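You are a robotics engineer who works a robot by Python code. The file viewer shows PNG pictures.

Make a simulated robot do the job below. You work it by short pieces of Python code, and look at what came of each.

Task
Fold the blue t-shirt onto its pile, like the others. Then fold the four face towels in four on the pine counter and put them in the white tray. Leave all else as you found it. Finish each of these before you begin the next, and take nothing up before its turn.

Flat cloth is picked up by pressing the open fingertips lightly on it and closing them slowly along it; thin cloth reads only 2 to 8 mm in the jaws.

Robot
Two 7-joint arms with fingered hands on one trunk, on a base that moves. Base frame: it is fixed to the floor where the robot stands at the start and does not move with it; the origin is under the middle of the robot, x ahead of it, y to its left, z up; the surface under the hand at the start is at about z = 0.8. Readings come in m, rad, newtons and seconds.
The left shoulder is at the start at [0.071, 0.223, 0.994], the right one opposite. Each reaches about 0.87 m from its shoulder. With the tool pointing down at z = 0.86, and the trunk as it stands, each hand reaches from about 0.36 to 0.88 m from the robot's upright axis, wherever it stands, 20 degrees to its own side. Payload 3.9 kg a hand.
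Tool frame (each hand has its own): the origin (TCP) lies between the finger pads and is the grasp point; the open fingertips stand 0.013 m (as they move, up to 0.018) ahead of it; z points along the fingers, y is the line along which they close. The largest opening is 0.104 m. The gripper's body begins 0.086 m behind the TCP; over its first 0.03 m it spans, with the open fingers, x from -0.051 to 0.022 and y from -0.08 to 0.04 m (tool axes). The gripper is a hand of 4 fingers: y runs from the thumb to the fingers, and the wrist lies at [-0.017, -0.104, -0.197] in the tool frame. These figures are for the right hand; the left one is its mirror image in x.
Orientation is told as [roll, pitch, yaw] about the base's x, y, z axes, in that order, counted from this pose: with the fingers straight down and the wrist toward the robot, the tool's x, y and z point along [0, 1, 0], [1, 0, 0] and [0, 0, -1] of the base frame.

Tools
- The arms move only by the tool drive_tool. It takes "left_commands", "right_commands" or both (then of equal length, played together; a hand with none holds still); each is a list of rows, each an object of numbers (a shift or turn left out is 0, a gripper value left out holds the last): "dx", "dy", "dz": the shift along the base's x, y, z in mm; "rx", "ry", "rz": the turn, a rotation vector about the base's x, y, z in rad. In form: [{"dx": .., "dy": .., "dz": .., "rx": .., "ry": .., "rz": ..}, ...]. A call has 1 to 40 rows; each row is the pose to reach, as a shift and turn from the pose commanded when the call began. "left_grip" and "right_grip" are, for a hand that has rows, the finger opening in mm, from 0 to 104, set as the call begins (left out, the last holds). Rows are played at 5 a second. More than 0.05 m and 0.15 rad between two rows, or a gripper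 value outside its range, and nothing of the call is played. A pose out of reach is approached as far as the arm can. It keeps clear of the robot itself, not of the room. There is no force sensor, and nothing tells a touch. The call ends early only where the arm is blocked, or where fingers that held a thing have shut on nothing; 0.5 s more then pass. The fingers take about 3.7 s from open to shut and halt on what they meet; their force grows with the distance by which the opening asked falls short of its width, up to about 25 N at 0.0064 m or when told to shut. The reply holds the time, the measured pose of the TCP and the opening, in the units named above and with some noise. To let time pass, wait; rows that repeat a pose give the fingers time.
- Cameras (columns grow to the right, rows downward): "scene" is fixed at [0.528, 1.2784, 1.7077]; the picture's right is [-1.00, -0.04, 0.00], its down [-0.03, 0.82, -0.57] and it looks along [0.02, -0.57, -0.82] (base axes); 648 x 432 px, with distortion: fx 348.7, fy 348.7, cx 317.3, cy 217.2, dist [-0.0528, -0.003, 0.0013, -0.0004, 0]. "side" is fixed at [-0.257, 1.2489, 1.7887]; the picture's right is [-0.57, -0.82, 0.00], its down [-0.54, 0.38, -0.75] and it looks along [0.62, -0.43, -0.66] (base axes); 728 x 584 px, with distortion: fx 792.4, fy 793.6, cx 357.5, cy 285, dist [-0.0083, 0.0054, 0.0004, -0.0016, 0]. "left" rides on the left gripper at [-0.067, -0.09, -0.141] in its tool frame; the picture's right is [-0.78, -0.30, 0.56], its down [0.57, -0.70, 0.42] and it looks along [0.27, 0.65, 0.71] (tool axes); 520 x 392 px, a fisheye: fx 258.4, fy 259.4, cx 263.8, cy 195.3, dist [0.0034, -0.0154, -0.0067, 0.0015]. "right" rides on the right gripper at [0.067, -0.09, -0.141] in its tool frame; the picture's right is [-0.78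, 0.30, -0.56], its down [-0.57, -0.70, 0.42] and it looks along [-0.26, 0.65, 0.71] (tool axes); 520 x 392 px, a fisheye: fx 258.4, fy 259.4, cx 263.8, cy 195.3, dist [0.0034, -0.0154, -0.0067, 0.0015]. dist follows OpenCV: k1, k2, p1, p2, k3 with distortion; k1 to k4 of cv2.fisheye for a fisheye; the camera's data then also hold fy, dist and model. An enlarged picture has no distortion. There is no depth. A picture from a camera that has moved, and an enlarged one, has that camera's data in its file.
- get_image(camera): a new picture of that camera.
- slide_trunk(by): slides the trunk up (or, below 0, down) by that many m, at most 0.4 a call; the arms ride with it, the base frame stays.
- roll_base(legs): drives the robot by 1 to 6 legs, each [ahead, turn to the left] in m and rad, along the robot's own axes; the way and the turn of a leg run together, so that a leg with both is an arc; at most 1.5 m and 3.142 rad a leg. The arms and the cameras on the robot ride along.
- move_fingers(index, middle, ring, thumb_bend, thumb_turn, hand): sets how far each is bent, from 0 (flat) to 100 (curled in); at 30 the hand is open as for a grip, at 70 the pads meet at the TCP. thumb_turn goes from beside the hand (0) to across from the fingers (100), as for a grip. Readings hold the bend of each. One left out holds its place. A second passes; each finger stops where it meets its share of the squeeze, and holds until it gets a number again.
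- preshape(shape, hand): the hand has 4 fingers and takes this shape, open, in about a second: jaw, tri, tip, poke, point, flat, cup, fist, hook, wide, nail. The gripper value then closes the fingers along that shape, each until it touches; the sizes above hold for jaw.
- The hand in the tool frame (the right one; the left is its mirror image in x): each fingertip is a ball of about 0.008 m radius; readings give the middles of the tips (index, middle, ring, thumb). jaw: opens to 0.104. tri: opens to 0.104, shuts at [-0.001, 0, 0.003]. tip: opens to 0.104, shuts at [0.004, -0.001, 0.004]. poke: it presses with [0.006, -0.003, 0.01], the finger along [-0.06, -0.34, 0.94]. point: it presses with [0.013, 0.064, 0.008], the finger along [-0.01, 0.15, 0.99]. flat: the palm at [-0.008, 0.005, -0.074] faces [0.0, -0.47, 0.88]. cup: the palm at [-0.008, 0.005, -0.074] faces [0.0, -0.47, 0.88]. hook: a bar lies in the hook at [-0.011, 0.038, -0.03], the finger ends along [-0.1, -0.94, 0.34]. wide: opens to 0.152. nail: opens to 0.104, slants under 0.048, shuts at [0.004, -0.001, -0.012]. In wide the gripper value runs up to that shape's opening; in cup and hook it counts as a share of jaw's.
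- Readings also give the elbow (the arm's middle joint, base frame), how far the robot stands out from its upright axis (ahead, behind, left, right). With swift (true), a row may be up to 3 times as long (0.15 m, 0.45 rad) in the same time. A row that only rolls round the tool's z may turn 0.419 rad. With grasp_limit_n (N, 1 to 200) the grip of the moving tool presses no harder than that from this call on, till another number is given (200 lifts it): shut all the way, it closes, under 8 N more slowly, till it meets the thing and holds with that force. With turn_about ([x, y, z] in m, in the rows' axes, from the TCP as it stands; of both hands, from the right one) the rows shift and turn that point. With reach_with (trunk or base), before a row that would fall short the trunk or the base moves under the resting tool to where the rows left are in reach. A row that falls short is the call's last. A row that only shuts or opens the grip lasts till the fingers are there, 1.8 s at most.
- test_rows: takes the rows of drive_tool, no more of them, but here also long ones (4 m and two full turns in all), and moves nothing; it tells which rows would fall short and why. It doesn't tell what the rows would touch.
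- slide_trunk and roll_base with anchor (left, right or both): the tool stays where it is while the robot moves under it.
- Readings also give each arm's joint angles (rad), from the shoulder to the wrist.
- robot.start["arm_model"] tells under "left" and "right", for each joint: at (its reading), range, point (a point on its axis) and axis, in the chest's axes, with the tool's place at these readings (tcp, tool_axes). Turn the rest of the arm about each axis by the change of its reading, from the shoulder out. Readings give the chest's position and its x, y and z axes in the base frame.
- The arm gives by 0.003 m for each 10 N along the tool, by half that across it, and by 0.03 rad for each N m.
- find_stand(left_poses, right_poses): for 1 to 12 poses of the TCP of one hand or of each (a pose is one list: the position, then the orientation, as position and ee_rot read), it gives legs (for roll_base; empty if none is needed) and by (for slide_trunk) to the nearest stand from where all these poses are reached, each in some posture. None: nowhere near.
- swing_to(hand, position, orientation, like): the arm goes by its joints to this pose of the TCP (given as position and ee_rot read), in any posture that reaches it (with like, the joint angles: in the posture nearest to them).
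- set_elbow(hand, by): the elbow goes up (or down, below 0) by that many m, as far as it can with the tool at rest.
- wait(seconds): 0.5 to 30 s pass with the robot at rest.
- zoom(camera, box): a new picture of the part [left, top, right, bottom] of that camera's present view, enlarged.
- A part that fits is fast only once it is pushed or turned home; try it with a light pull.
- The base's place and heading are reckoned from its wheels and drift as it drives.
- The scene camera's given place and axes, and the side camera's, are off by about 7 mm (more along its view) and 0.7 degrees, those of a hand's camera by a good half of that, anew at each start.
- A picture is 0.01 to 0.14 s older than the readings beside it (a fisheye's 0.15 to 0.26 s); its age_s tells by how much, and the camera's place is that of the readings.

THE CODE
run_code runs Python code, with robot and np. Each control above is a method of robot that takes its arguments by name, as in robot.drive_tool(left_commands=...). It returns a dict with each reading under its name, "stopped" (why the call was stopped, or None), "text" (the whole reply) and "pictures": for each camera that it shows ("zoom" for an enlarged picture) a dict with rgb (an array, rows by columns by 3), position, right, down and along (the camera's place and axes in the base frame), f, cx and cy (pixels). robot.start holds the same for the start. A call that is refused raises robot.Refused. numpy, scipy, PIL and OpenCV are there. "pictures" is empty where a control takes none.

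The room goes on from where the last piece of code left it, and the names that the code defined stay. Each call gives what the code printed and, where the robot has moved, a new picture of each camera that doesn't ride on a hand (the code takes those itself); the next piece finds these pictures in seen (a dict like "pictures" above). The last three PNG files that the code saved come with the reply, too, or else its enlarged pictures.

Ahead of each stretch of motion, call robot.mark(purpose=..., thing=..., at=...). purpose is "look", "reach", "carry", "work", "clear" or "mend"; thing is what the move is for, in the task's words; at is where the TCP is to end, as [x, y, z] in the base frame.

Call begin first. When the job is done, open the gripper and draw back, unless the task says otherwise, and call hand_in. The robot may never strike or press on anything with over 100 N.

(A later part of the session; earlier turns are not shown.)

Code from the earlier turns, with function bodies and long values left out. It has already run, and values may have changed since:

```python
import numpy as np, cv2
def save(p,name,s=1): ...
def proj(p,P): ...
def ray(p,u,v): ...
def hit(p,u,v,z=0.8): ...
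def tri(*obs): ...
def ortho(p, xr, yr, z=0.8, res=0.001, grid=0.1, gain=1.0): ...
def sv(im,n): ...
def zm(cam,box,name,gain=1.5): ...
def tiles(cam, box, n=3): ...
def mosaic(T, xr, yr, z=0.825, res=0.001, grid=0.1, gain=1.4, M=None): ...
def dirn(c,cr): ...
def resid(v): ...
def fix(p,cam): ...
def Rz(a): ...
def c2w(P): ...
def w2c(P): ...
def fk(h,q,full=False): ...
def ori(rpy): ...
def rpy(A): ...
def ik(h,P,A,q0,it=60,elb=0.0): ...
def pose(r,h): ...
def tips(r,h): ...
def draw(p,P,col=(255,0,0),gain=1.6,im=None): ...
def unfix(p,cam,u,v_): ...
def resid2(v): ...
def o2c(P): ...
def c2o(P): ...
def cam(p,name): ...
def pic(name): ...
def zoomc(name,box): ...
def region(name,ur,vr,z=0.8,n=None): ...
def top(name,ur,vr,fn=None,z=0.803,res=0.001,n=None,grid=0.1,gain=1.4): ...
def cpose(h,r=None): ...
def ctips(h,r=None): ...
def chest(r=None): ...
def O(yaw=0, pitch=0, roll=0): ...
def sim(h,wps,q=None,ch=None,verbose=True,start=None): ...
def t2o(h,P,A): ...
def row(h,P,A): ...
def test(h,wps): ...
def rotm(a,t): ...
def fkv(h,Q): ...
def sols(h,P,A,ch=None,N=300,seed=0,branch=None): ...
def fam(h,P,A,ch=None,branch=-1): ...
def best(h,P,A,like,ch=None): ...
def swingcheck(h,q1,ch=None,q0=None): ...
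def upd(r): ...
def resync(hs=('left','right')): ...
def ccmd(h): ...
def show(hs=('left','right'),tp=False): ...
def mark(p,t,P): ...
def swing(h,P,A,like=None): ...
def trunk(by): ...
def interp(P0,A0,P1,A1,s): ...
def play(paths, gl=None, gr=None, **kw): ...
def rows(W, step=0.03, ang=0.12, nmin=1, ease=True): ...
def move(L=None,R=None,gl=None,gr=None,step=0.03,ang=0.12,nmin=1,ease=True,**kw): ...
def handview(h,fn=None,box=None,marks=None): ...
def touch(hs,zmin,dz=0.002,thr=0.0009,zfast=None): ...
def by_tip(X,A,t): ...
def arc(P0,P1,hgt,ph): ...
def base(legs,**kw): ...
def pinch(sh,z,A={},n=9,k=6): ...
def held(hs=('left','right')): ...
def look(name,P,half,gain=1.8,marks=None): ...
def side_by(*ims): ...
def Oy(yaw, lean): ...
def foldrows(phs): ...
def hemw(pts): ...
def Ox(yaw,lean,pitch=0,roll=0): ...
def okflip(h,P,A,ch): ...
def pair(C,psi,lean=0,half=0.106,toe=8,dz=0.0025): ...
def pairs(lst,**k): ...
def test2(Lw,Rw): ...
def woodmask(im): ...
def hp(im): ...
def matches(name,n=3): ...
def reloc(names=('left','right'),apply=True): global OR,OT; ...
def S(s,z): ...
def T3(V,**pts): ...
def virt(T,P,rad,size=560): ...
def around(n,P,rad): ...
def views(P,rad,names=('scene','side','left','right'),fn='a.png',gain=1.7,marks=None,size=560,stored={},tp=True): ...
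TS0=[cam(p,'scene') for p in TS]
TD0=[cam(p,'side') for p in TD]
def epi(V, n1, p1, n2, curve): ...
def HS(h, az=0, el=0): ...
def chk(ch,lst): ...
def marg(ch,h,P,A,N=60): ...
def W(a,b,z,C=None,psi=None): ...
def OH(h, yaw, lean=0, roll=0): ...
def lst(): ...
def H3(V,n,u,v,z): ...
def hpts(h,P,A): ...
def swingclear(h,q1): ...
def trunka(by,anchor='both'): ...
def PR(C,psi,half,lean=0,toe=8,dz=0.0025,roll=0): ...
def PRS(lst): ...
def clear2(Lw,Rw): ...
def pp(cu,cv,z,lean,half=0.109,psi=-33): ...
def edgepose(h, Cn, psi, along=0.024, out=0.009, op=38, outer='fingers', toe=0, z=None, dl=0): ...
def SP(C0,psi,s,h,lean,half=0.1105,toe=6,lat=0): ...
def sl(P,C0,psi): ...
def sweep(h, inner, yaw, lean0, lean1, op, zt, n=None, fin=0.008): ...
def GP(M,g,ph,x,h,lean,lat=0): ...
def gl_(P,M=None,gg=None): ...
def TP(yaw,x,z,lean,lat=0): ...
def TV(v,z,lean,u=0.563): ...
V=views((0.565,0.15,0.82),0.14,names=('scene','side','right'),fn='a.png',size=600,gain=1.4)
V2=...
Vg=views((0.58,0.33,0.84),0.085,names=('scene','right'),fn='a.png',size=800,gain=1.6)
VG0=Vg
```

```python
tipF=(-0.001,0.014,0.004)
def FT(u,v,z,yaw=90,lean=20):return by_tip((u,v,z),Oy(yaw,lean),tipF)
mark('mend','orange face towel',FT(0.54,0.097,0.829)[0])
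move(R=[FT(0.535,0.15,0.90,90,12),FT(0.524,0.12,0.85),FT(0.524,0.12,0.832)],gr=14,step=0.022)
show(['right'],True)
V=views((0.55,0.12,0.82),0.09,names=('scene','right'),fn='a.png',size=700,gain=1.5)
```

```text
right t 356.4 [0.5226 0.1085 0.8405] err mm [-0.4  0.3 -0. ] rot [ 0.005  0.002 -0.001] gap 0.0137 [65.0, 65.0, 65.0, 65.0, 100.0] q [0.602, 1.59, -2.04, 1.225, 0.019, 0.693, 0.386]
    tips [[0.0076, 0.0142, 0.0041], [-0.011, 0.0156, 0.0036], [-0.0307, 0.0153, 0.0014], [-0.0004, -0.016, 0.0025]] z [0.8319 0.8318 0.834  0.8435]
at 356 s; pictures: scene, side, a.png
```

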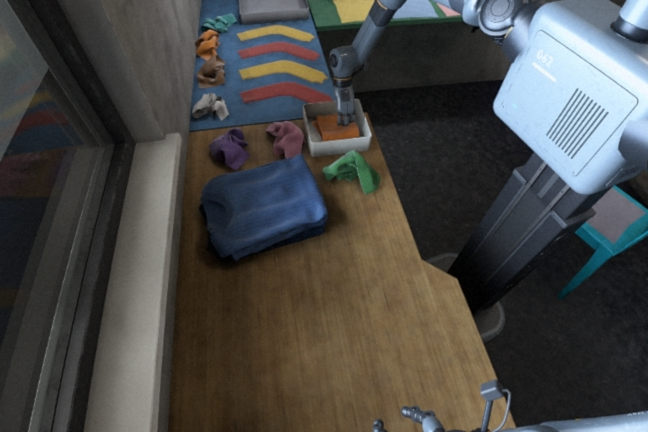

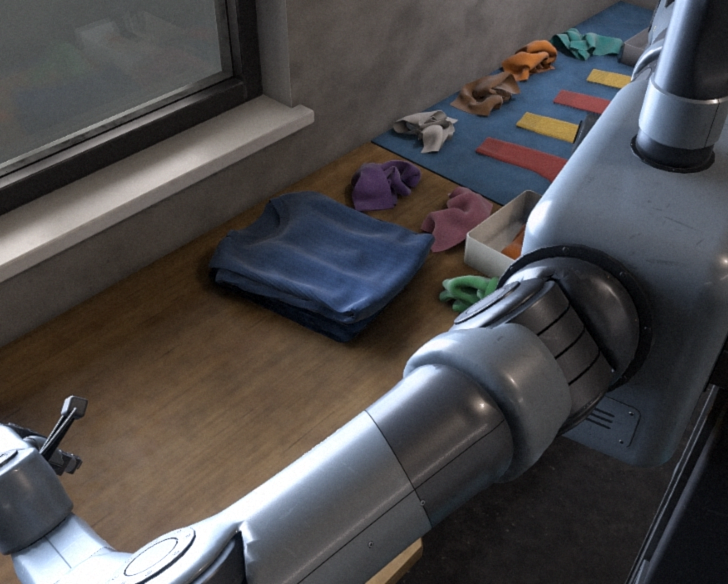

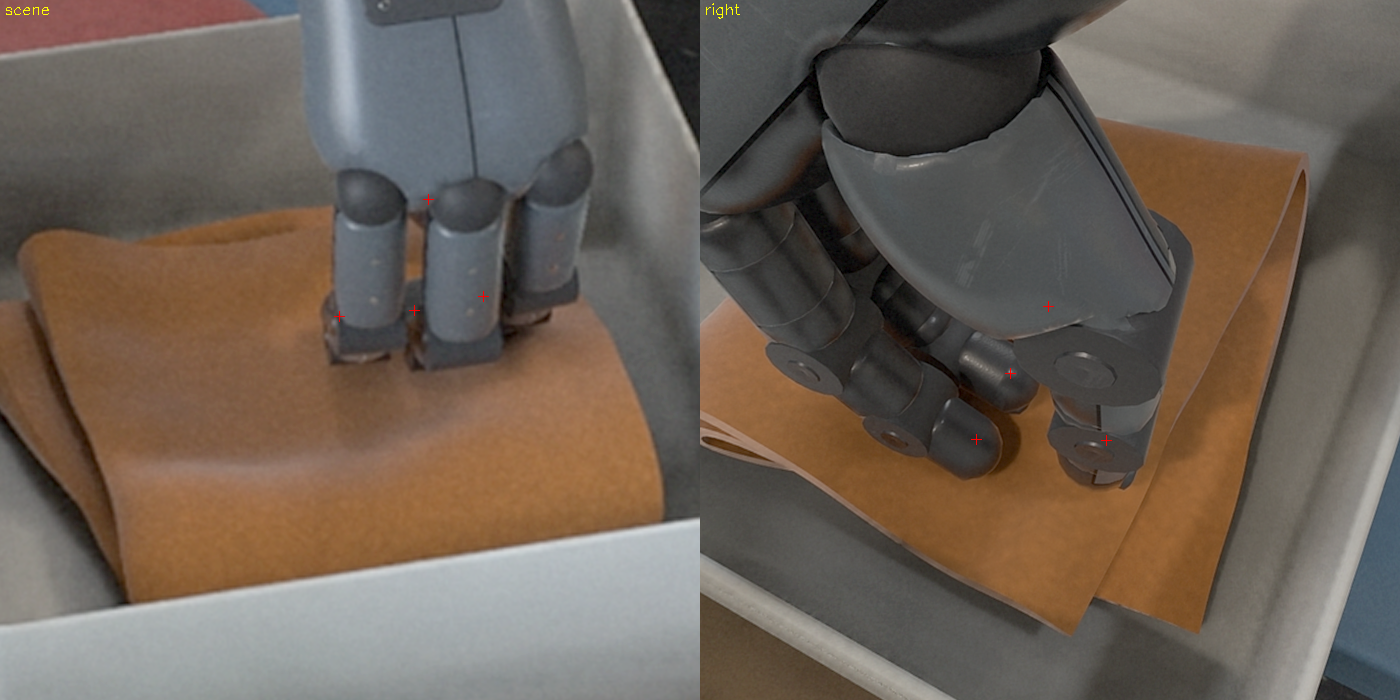

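```python
play({'right':[FT(0.524,0.12,0.8275),FT(0.526,0.117,0.8272,91),FT(0.53,0.112,0.8272,94),FT(0.532,0.109,0.8272,95)]})
show(['right'],True)
V=views((0.55,0.12,0.82),0.09,names=('scene','right'),fn='a.png',size=700,gain=1.5)
```

```text
right t 357.7 [0.5318 0.0974 0.8365] err mm [-0.2  0.2  0.8] rot [ 0.001  0.002 -0.001] gap 0.0143 [65.0, 65.0, 65.0, 65.0, 100.0] q [0.635, 1.536, -2.098, 1.133, 0.031, 0.749, 0.318]
    tips [[0.0076, 0.0152, 0.0038], [-0.011, 0.0156, 0.0036], [-0.0307, 0.0153, 0.0014], [-0.0004, -0.016, 0.0025]] z [0.8278 0.8278 0.8299 0.8396]
at 358 s; pictures: scene, side, a.png
```

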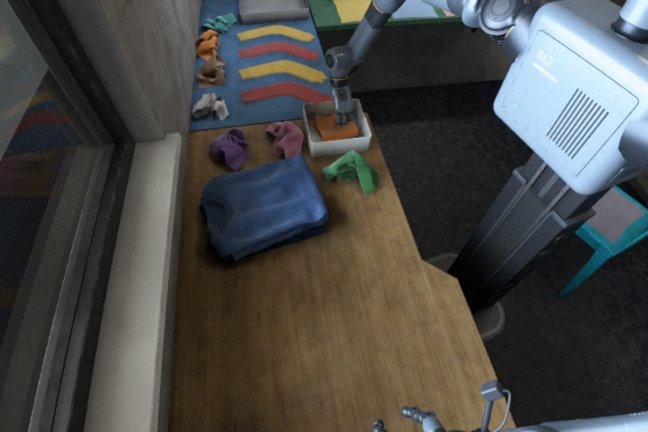

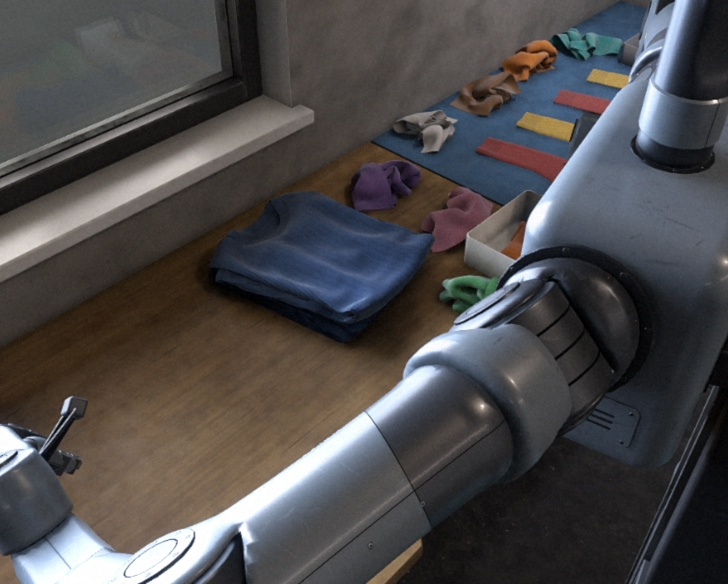

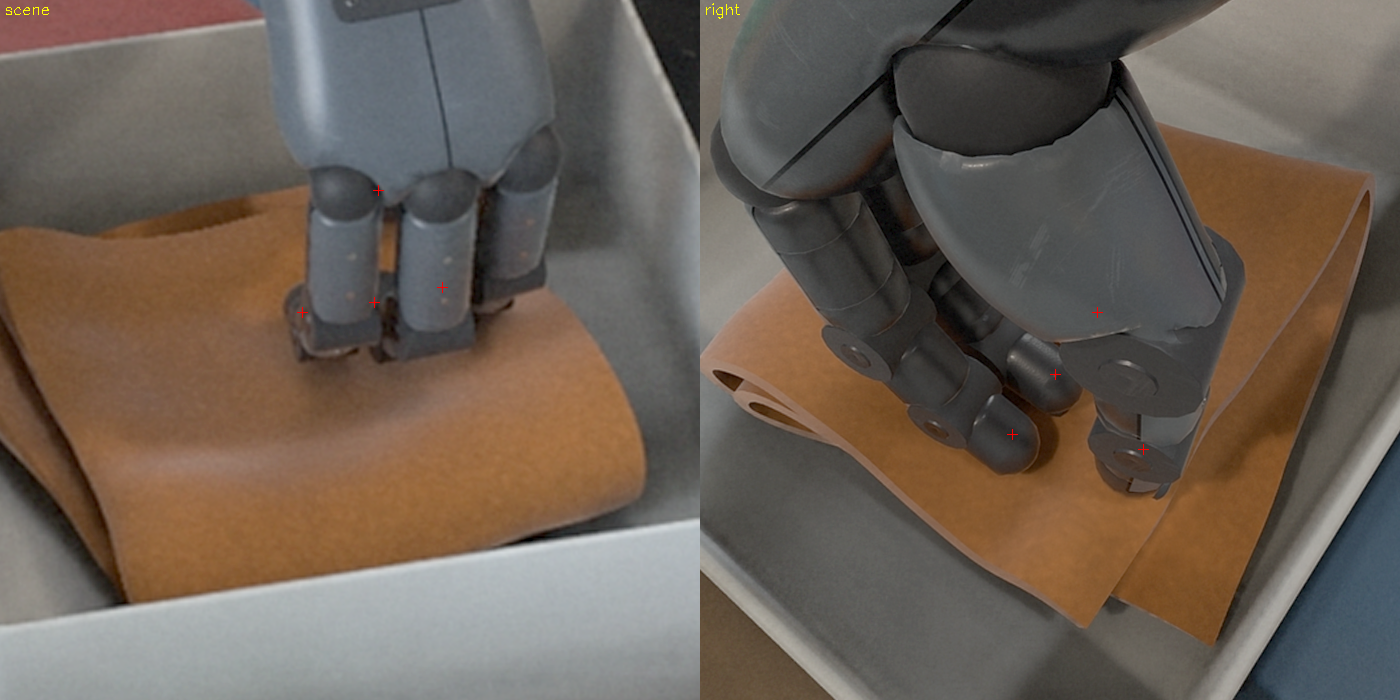

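```python
print(H3(V,'right',1213,643,0.811),H3(V,'right',1087,628,0.821))
play({'right':[FT(0.532,0.109,0.8297,95),FT(0.535,0.106,0.8297,96),FT(0.539,0.102,0.8297,98),FT(0.541,0.099,0.8297,99)]})
show(['right'],True)
V=views((0.55,0.12,0.82),0.09,names=('scene','right'),fn='a.png',size=700,gain=1.5)
```

```text
[0.5175 0.048  0.811 ] [0.5007 0.0706 0.821 ]
right t 359.0 [0.542  0.0875 0.8386] err mm [0.2 0.3 0.4] rot [ 0.005  0.003 -0.003] gap 0.0127 [64.0, 64.0, 65.0, 65.0, 100.0] q [0.635, 1.503, -2.1, 1.049, 0.014, 0.812, 0.281]
    tips [[0.0077, 0.0141, 0.0058], [-0.011, 0.0156, 0.0036], [-0.0307, 0.0153, 0.0014], [-0.0004, -0.016, 0.0025]] z [0.8284 0.8299 0.8321 0.8416]
at 359 s; pictures: scene, side, a.png
```

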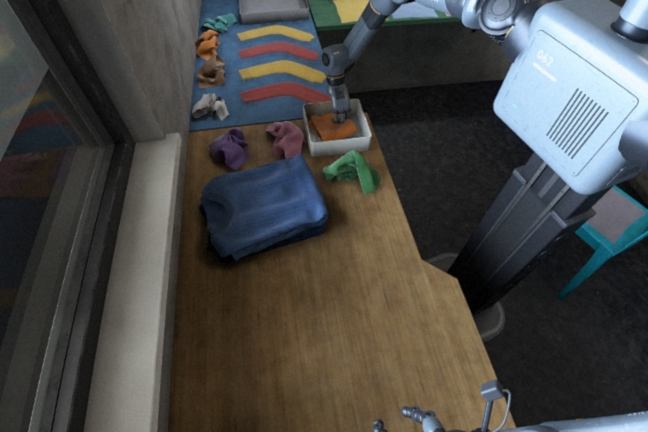

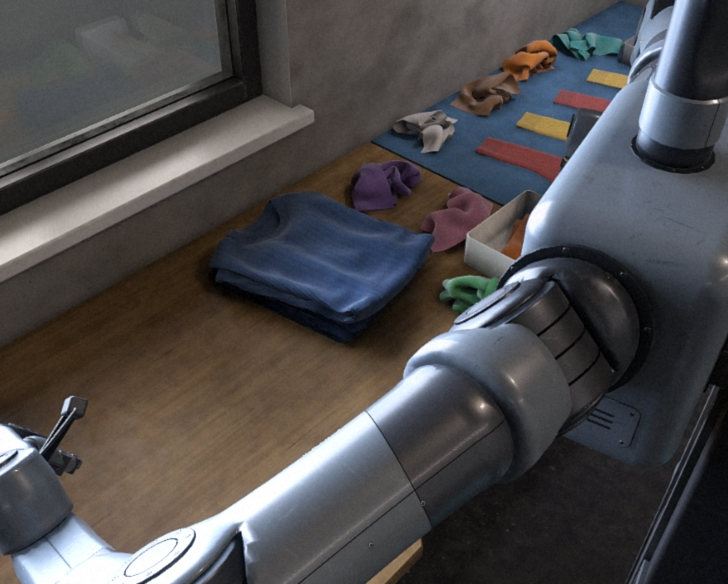

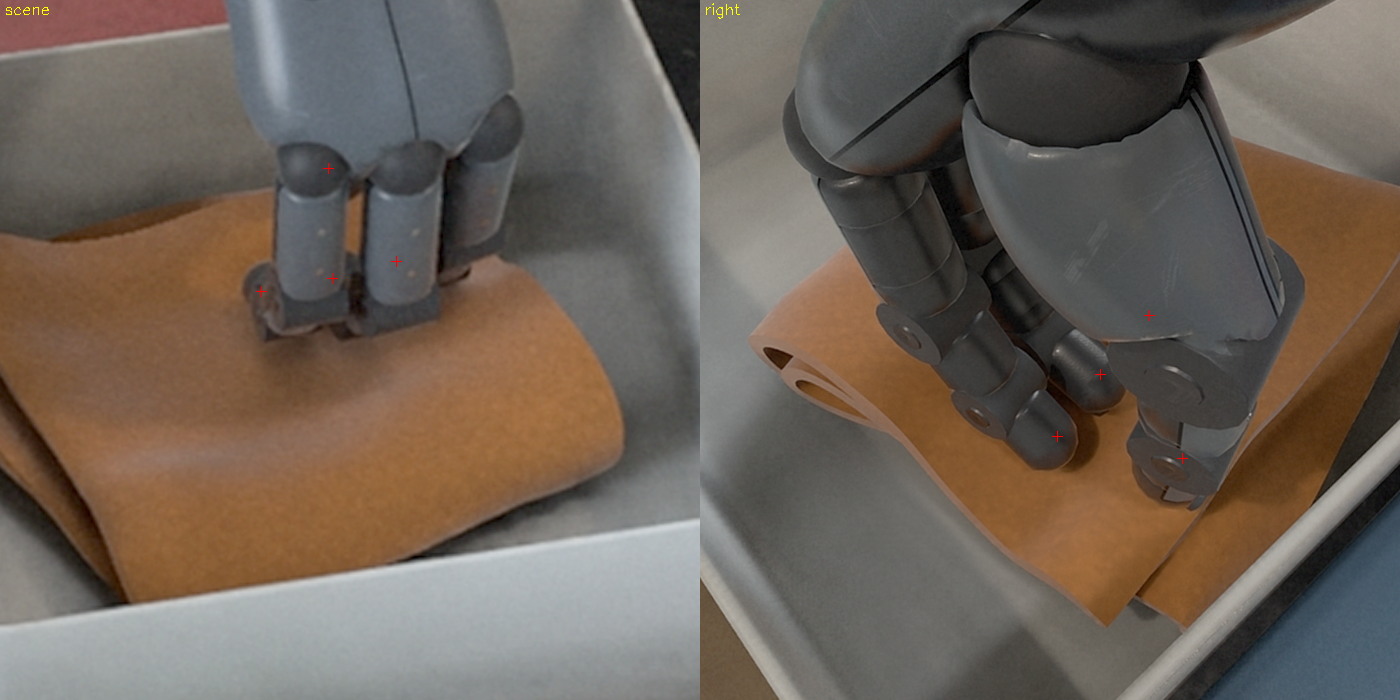

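```python
play({'right':[FT(0.537,0.106,0.829,96),FT(0.531,0.115,0.829,92),FT(0.526,0.124,0.829,88),FT(0.524,0.13,0.829,86),FT(0.524,0.13,0.829,86),FT(0.524,0.131,0.84,86),FT(0.528,0.138,0.865,85,15),FT(0.538,0.155,0.895,83,10),FT(0.552,0.19,0.92,78,5),FT(0.565,0.23,0.935,72,0),FT(0.575,0.26,0.94,68,0)]})
show(['right'],True)
V=views((0.565,0.15,0.82),0.13,names=('scene','right'),fn='a.png',size=700,gain=1.5)
VG1=views((0.58,0.33,0.84),0.085,names=('scene','right'),fn='b.png',size=800,gain=1.6)
```

```text
right t 361.8 [0.5686 0.2471 0.9446] err mm [-0.2 -0.3  0.6] rot [0.    0.    0.004] gap 0.0133 [64.0, 64.0, 65.0, 65.0, 100.0] q [0.737, 1.892, -1.95, 1.71, 0.154, 0.682, 0.646]
    tips [[0.0072, 0.0151, 0.0039], [-0.011, 0.0156, 0.0036], [-0.0307, 0.0153, 0.0014], [-0.0004, -0.016, 0.0025]] z [0.9407 0.941  0.9432 0.9421]
at 362 s; pictures: scene, side, a.png, b.png
```

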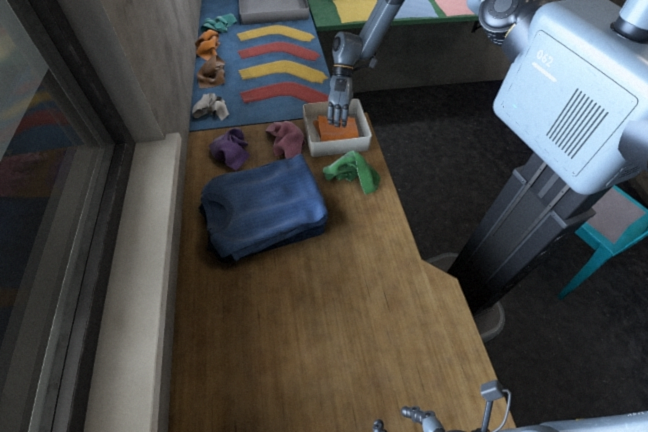

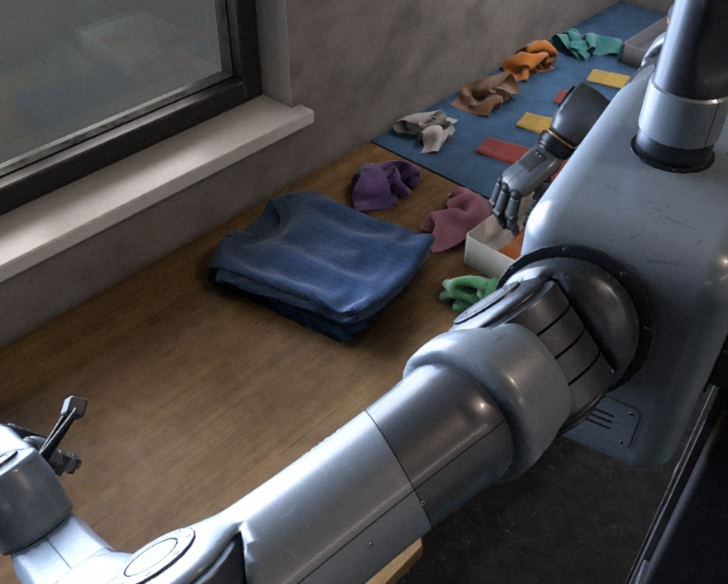

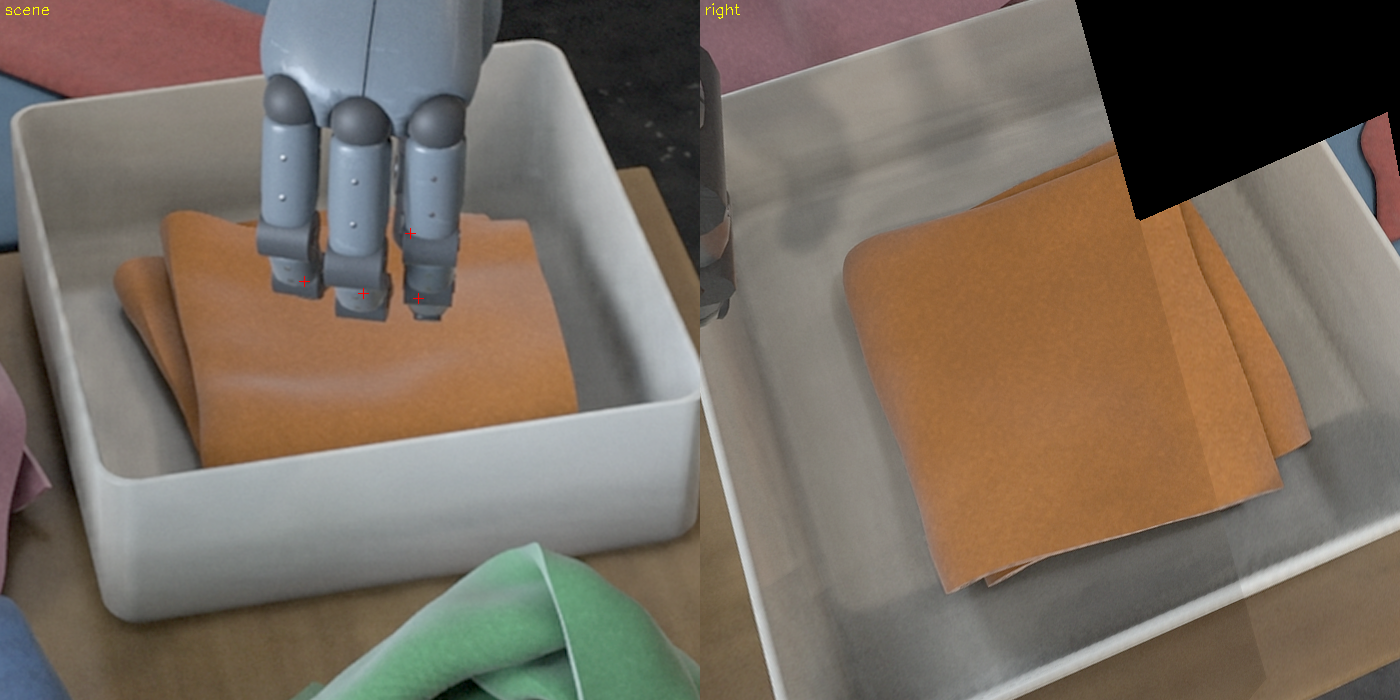

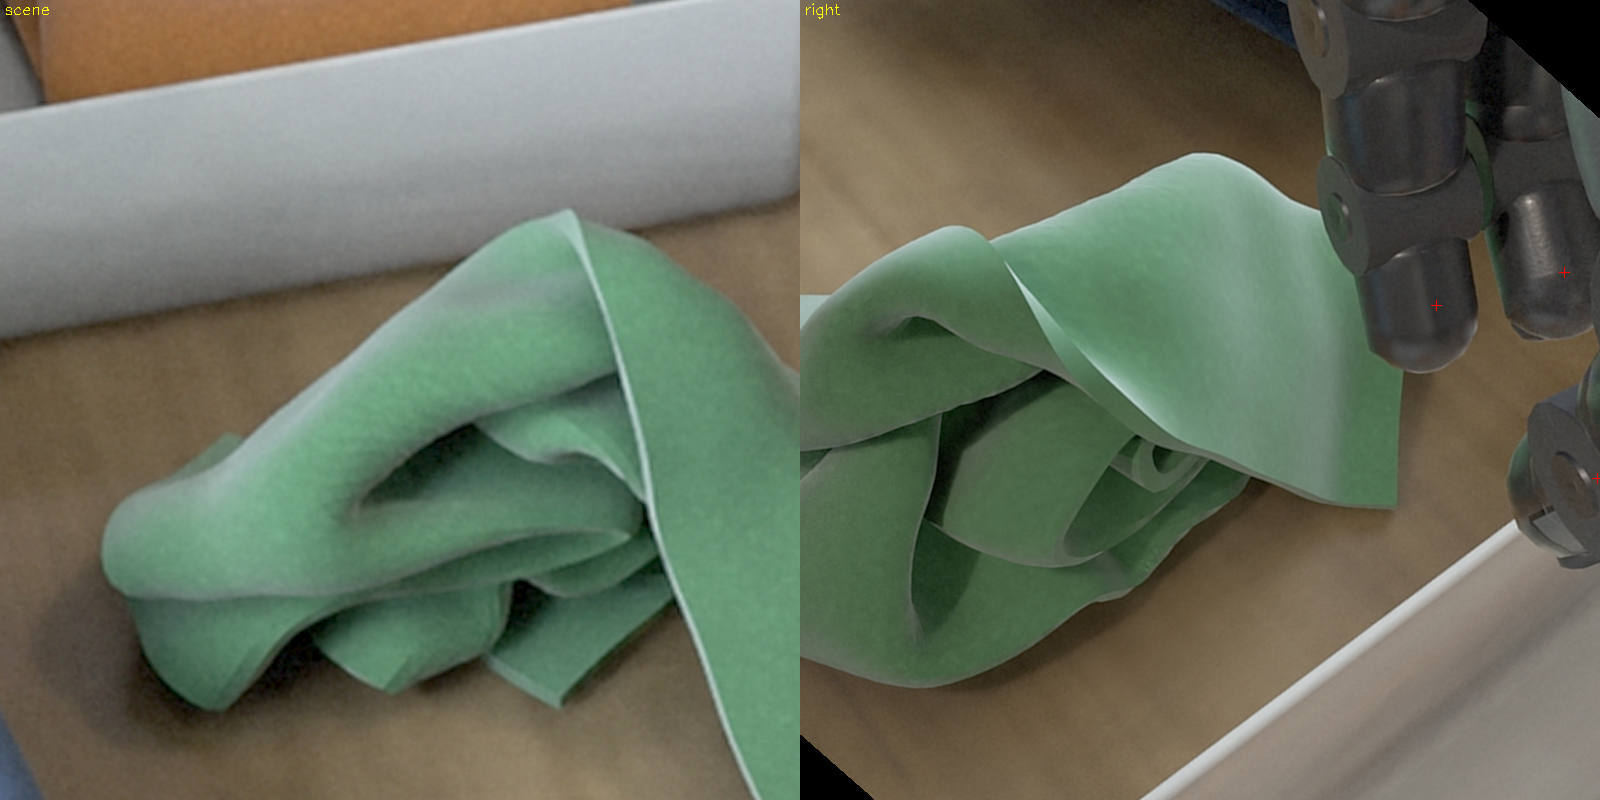

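```python
Vx={'a':VG0['right'],'b':VG1['right']};print(Vx['a']['position'],Vx['b']['position'])
G3=T3(Vx,a=(1394,564),b=(1396,508))
cb=[(1396,508),(1330,502),(1250,478),(1170,443),(1110,398),(1060,345),(1008,265)]
for p in [(1340,552),(1300,530),(1255,500),(1200,460),(1140,420),(1090,370),(1045,300)]:epi(Vx,'a',p,'b',cb)
print(T3(Vx,a=(1135,450),b=(1160,463)))
print([np.round(H3(VG1,'right',1403,372,z),3) for z in (0.805,0.815)])
print(T3(VG1,scene=(125,490),right=(1200,153)))
```

```text
[0.4926 0.1137 1.0957] [0.4698 0.1878 1.0803]
[0.6145 0.2999 0.8018] res mm [0.2 0.2]
(1340, 552) [0.6092 0.315  0.7905] res 0.0 [1333.  502.]
(1300, 530) [0.6015 0.3211 0.7954] res 0.0 [1293.  491.]
(1255, 500) [0.6456 0.4407 0.6483] res 0.0 [1158.  434.]
(1200, 460) [0.5625 0.2867 0.8755] res 0.0 [1273.  485.]
(1140, 420) [0.5615 0.3156 0.8565] res 0.0 [1170.  443.]
(1090, 370) [0.5509 0.312  0.8784] res 0.0 [1132.  415.]
(1045, 300) [0.5477 0.3273 0.8837] res 0.0 [1066.  352.]
[0.5622 0.3206 0.8423] res mm [0.5 0.5]
[0.5622 0.3206 0.8423]
[array([0.641, 0.327, 0.805]), array([0.635, 0.322, 0.815])]
[0.631  0.3695 0.8596] res mm [17. 17.]
[0.631  0.3695 0.8596]
at 362 s; pictures: none, as the robot has not moved
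```

```python
Vg=views((0.51,0.43,0.82),0.07,names=('scene',),stored={'D':TD0},fn='a.png',size=700,gain=1.6)
PL=np.array([0.512,0.424,0.816]);AL=Oy(5,0)
print(marg(chest(),'left',PL,AL,N=200));fam('left',PL,AL)
Lw=[((0.60,0.85,1.0),OH('left',10,0,10)),((0.54,0.55,0.93),Oy(5,0)),(PL+[0,0.01,0.06],AL),(PL,AL)]
t=test('left',Lw)
```

```text
-1
left [0.512 0.424 0.816] 0
left left hand would fall short: row 3, 4 (row 3: the arm would meet the robot's body; short by 0.037 m and 0.0 rad; no clear posture reaches the last pose from here; it does with the base -0.1 m ahead and 0.0 to the left and the trunk moved by -0.3; it does with the tool turned by [-0.471, 0.244, 0.0] rad about the base axes; with reach_with the robot looks for a place from which the rows are in reach)
left fingertips at the last pose, as now bent (base frame): [[0.482, 0.534, 0.814], [0.476, 0.553, 0.814], [0.47, 0.573, 0.818], [0.431, 0.527, 0.814]]
at 362 s; pictures: scene, side, a.png
```

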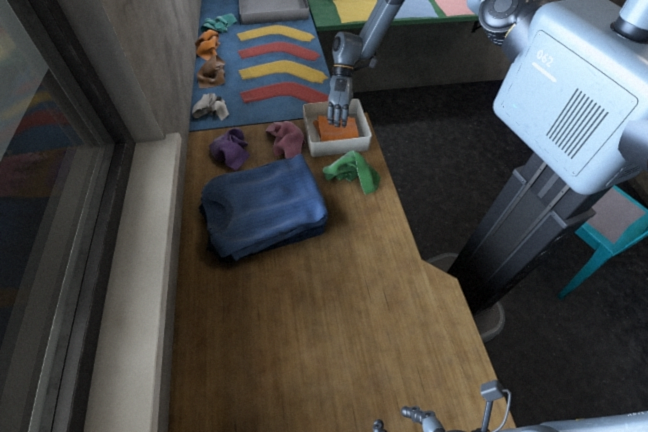

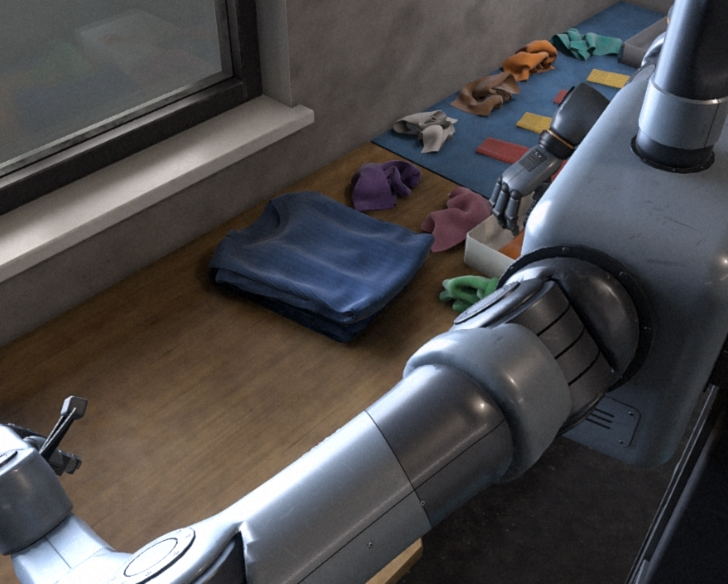

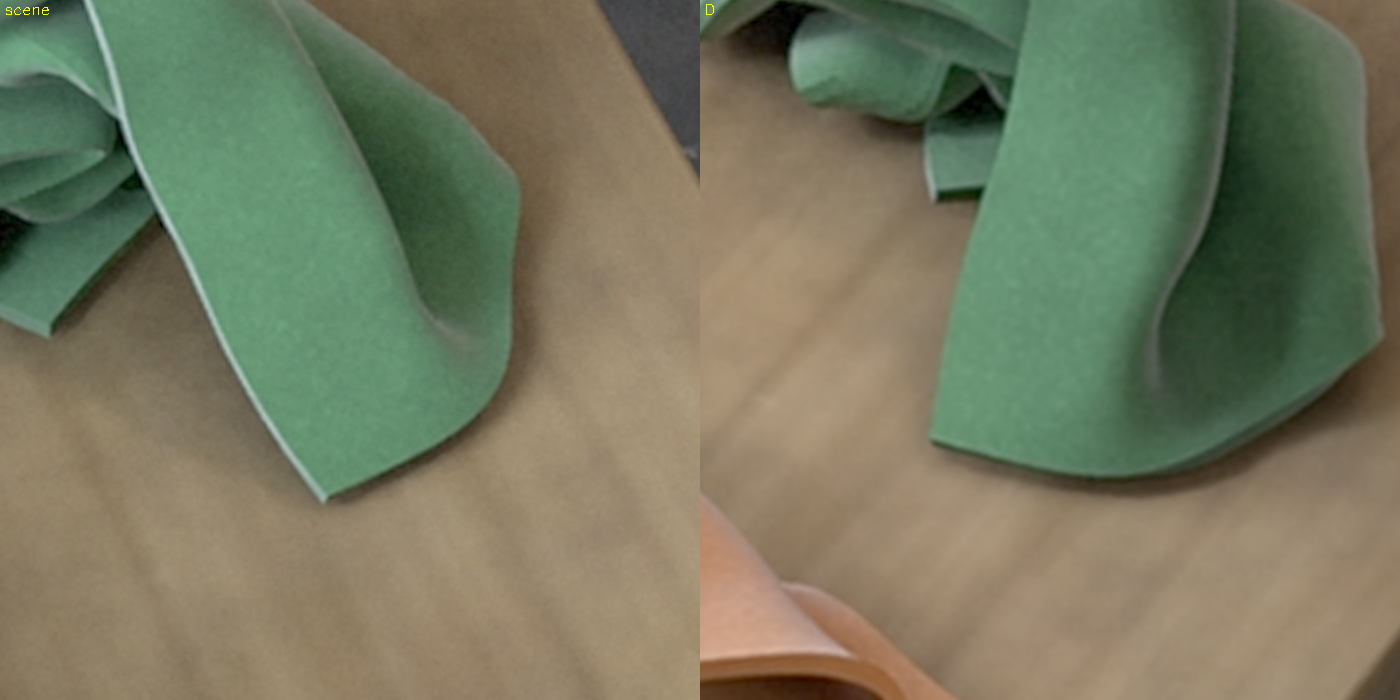

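```python
cD=[(932,438),(943,370),(962,280),(985,190),(1005,115),(1028,0)]
E=[epi(Vg,'scene',p,'D',cD) for p in [(290,450),(250,390),(215,325),(180,255),(140,170),(110,80)]]
rD=[(1157,385),(1155,330),(1175,280),(1205,230),(1222,150),(1232,30)]
Rg=[epi(Vg,'scene',p,'D',rD) for p in [(440,325),(410,270),(380,200),(345,110)]]
e2=[epi(Vg,'scene',p,'D',[(932,438),(1020,462),(1110,474),(1200,456),(1290,405),(1382,335)]) for p in [(400,463),(470,420),(508,360),(515,260)]]
for roll,lean,yaw in [(20,10,5),(25,10,0),(30,10,5),(30,5,5),(35,10,5),(30,15,5)]:
    A_=OH('left',yaw,lean,roll);P_=np.array([0.512,0.42,0.822])
    t=robot.test_rows(left_commands=[row('left',*x) for x in [((0.60,0.85,1.0),OH('left',10,5,30)),((0.54,0.55,0.92),A_),(P_-0.05*A_[:,2],A_),(P_,A_)]]);print(roll,lean,yaw,t['text'].split('\n')[0][:150])
```

```text
(290, 450) [0.528  0.443  0.8114] res 0.1 [940. 387.]
(250, 390) [0.5318 0.4312 0.8183] res 0.1 [953. 321.]
(215, 325) [0.5349 0.4198 0.8271] res 0.0 [970. 250.]
(180, 255) [0.5376 0.4076 0.8367] res 0.1 [989. 174.]
(140, 170) [0.5406 0.3938 0.8487] res 0.0 [1011.   86.]
(110, 80) [0.5425 0.3832 0.8639] res 0.8 [1028.    0.]
(440, 325) [0.4888 0.425  0.815 ] res 1.2 [1157.  385.]
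(410, 270) [0.4925 0.4184 0.8246] res 0.0 [1155.  330.]
(380, 200) [0.4935 0.4044 0.8315] res 0.0 [1186.  261.]
(345, 110) [0.4951 0.3891 0.8435] res 0.0 [1218.  170.]
(400, 463) [0.5097 0.4564 0.8142] res 0.0 [983. 452.]
(470, 420) [0.4921 0.45   0.8127] res 0.0 [1076.  470.]
(508, 360) [0.4783 0.4366 0.8104] res 0.1 [1170.  462.]
(515, 260) [0.4666 0.4119 0.8098] res 0.1 [1282.  409.]
20 10 5 left hand would fall short: row 4 (row 4: the arm would meet the robot's body; short by 0.016 m and 0.0 rad; the last pose is in reach with the trunk 
25 10 0 every row is in reach
30 10 5 every row is in reach
30 5 5 every row is in reach
35 10 5 every row is in reach
30 15 5 every row is in reach
at 362 s; pictures: scene, side
```

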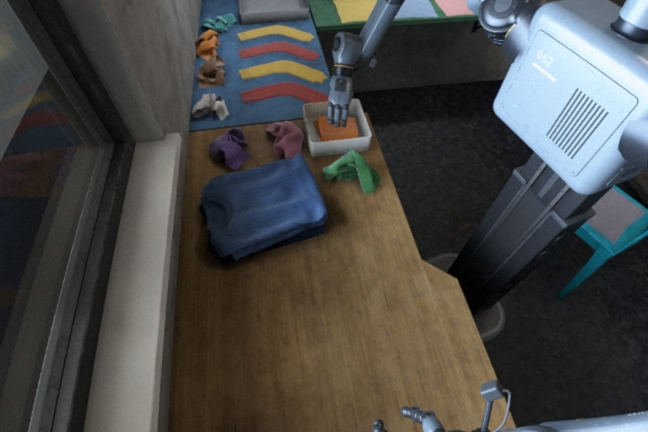

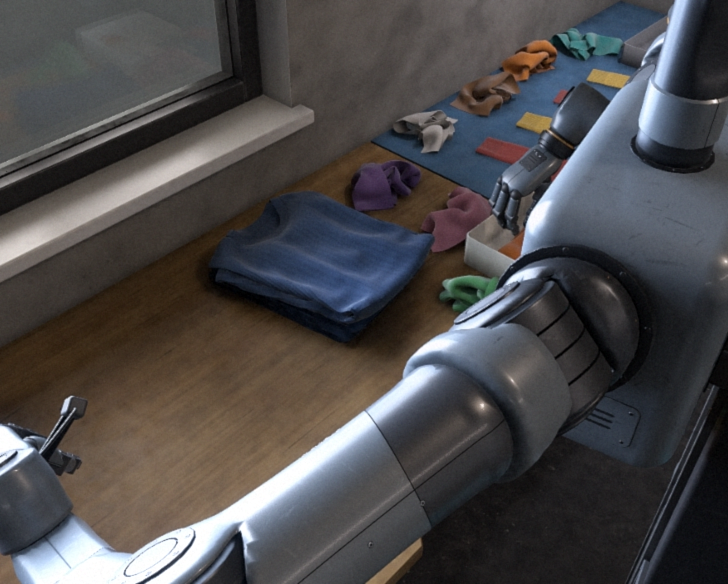

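```python
AL=OH('left',10,6,28);PL=np.array([0.514,0.417,0.823])
Lw=[((0.61,0.85,1.0),OH('left',12,3,32)),((0.54,0.55,0.92),AL),(PL-0.045*AL[:,2],AL)]
t=test('left',Lw+[(PL,AL)])
if 'every row' in t['text']:
    mark('reach','green face towel',PL);move(L=Lw,gl=50,step=0.04)
show(['left'],True)
V=views((0.515,0.42,0.825),0.07,names=('scene','left','right'),fn='a.png',size=600,gain=1.6,marks=ctips('left')+0.045*AL[:,2])
```

```text
left left hand would fall short: row 4 (row 4: the arm would meet the robot's body; short by 0.01 m and 0.0 rad; the last pose is in reach with the trunk moved by -0.05 m; with reach_with the robot looks for a place from which the rows are in reach)
left fingertips at the last pose, as now bent (base frame): [[0.486, 0.528, 0.823], [0.478, 0.544, 0.813], [0.47, 0.563, 0.807], [0.435, 0.516, 0.825]]
left t 361.8 [0.649  1.1019 1.0215] err mm [-1.   1.9  1.5] rot [ 0.002 -0.005  0.009] gap 0.0357 [57.0, 57.0, 57.0, 56.0, 100.0] q [0.714, 1.529, -1.405, 1.688, 0.045, 0.126, 2.215]
    tips [[-0.0083, 0.0248, 0.0039], [0.0103, 0.0258, 0.0042], [0.0314, 0.0247, 0.0001], [0.0002, -0.0266, 0.003]] z [1.0232 1.0123 1.0035 1.0188]
at 362 s; pictures: scene, side, a.png
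```

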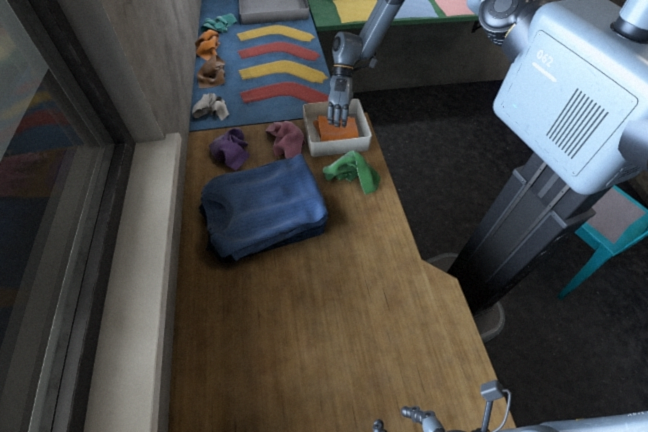

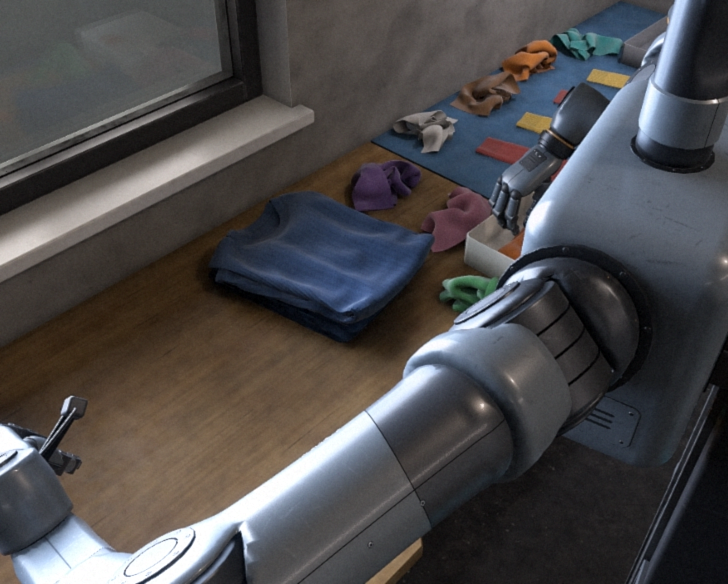

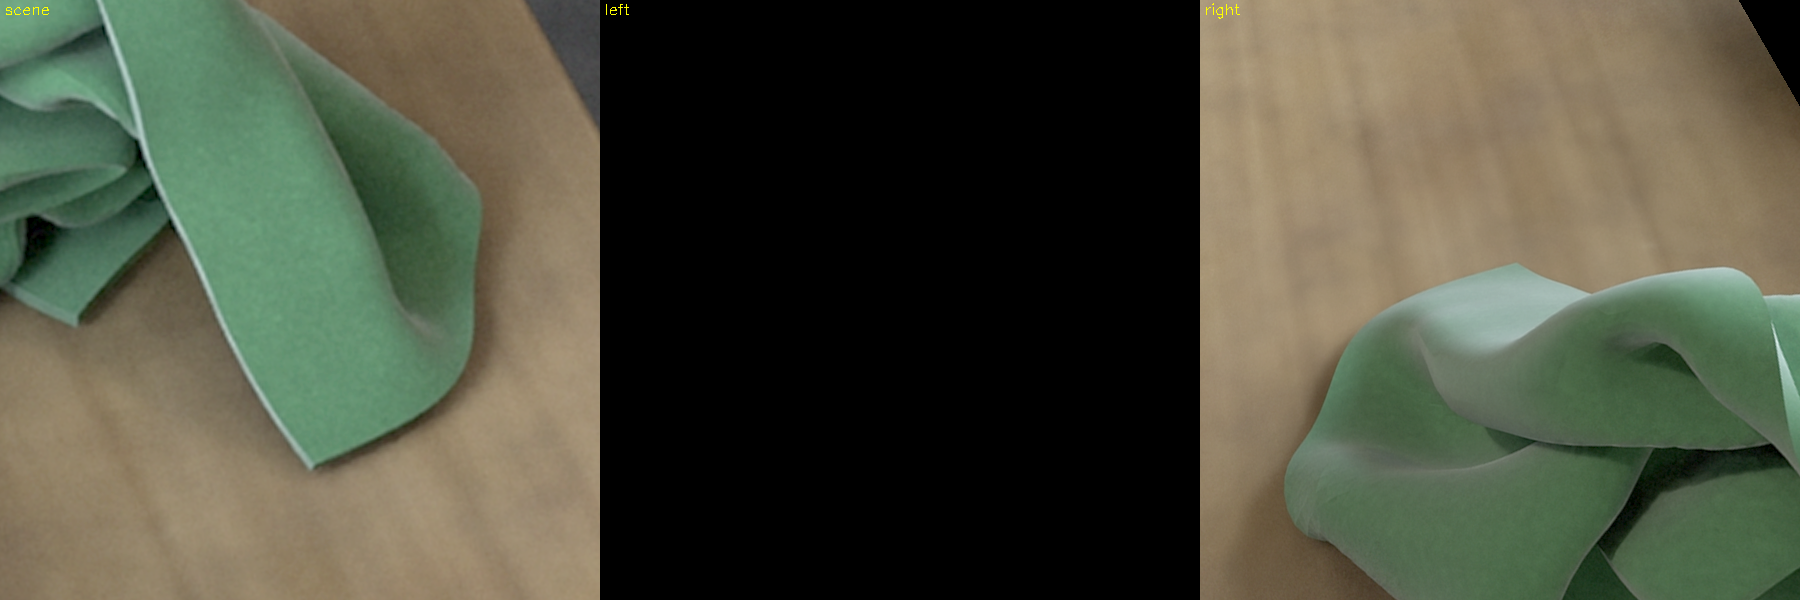

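```python
mark('reach','green face towel',PL)
trunka(-0.06)
t=test('left',Lw+[(PL,AL),(PL+[-0.022,-0.004,-0.002],AL)])
if 'every row' in t['text']:
    move(L=Lw,gl=50,step=0.04)
show(['left'],True)
V=views((0.515,0.42,0.825),0.07,names=('scene','left','right'),fn='a.png',size=600,gain=1.6,marks=ctips('left')+0.045*AL[:,2])
```

```text
left every row is in reach
left fingertips at the last pose, as now bent (base frame): [[0.467, 0.517, 0.818], [0.459, 0.533, 0.809], [0.451, 0.552, 0.802], [0.416, 0.506, 0.82]]
left t 368.2 [0.516  0.4367 0.8613] err mm [ 1.6 -1.8 -1.2] rot [-0.003 -0.001  0.002] gap 0.0494 [51.0, 51.0, 51.0, 52.0, 100.0] q [1.028, -0.065, -1.869, 1.538, 0.176, -1.166, 2.475]
    tips [[-0.01, 0.0326, 0.0036], [0.0111, 0.0325, 0.0038], [0.0322, 0.0329, 0.0], [0.0, -0.0341, 0.003]] z [0.8595 0.8494 0.8428 0.8622]
at 368 s; pictures: scene, side, a.png
```

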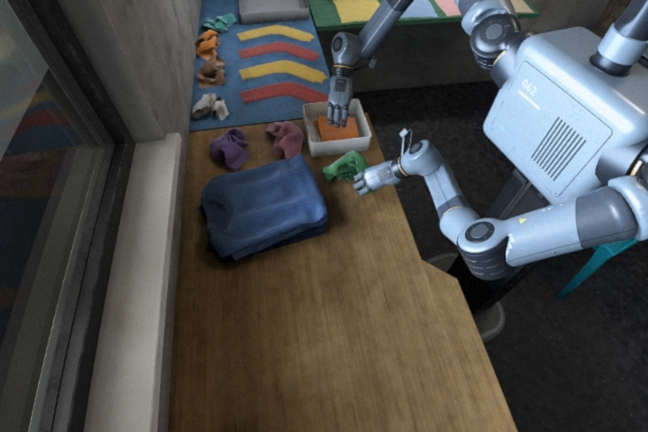

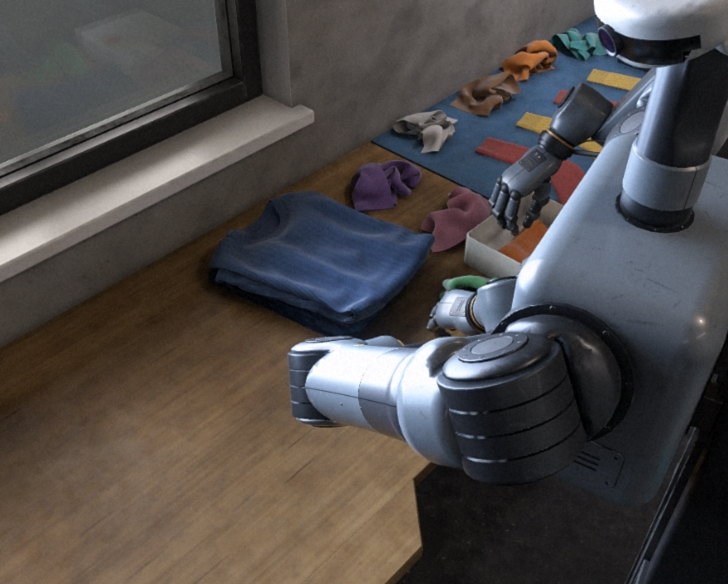

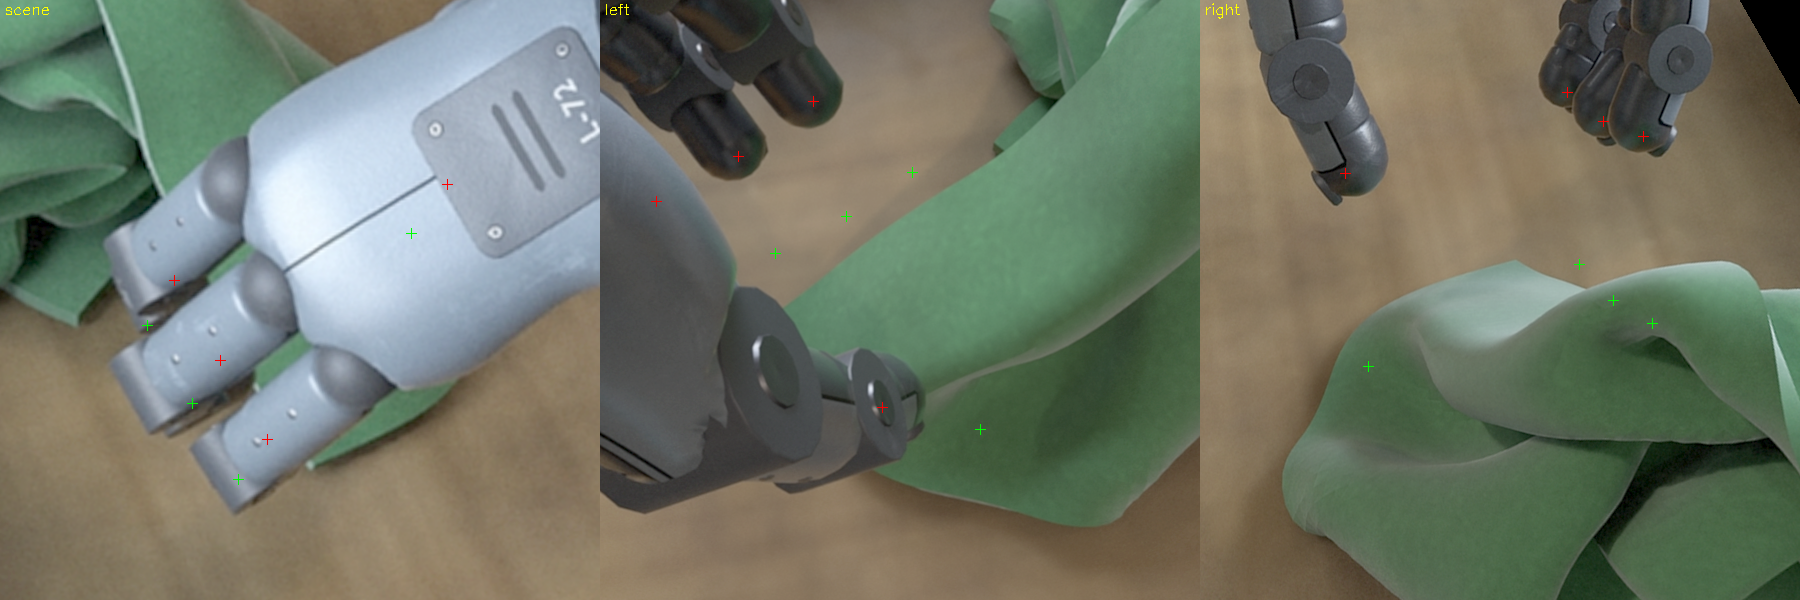

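```python
move(L=[(PL+[0,0,0.001],AL)],step=0.014)
show(['left'],True)
V=views((0.515,0.42,0.825),0.07,names=('scene','left','right'),fn='a.png',size=600,gain=1.6)
```

```text
left t 369.7 [0.5154 0.4159 0.8264] err mm [ 1.4 -1.1  2.4] rot [ 0.005 -0.008  0.003] gap 0.05 [51.0, 51.0, 52.0, 50.0, 100.0] q [0.831, -0.164, -1.84, 1.311, 0.056, -1.107, 2.365]
    tips [[-0.01, 0.0326, 0.0036], [0.0111, 0.0325, 0.0038], [0.032, 0.0314, -0.0014], [0.0, -0.0341, 0.003]] z [0.8247 0.8148 0.8098 0.827 ]
at 370 s; pictures: scene, side, a.png
```

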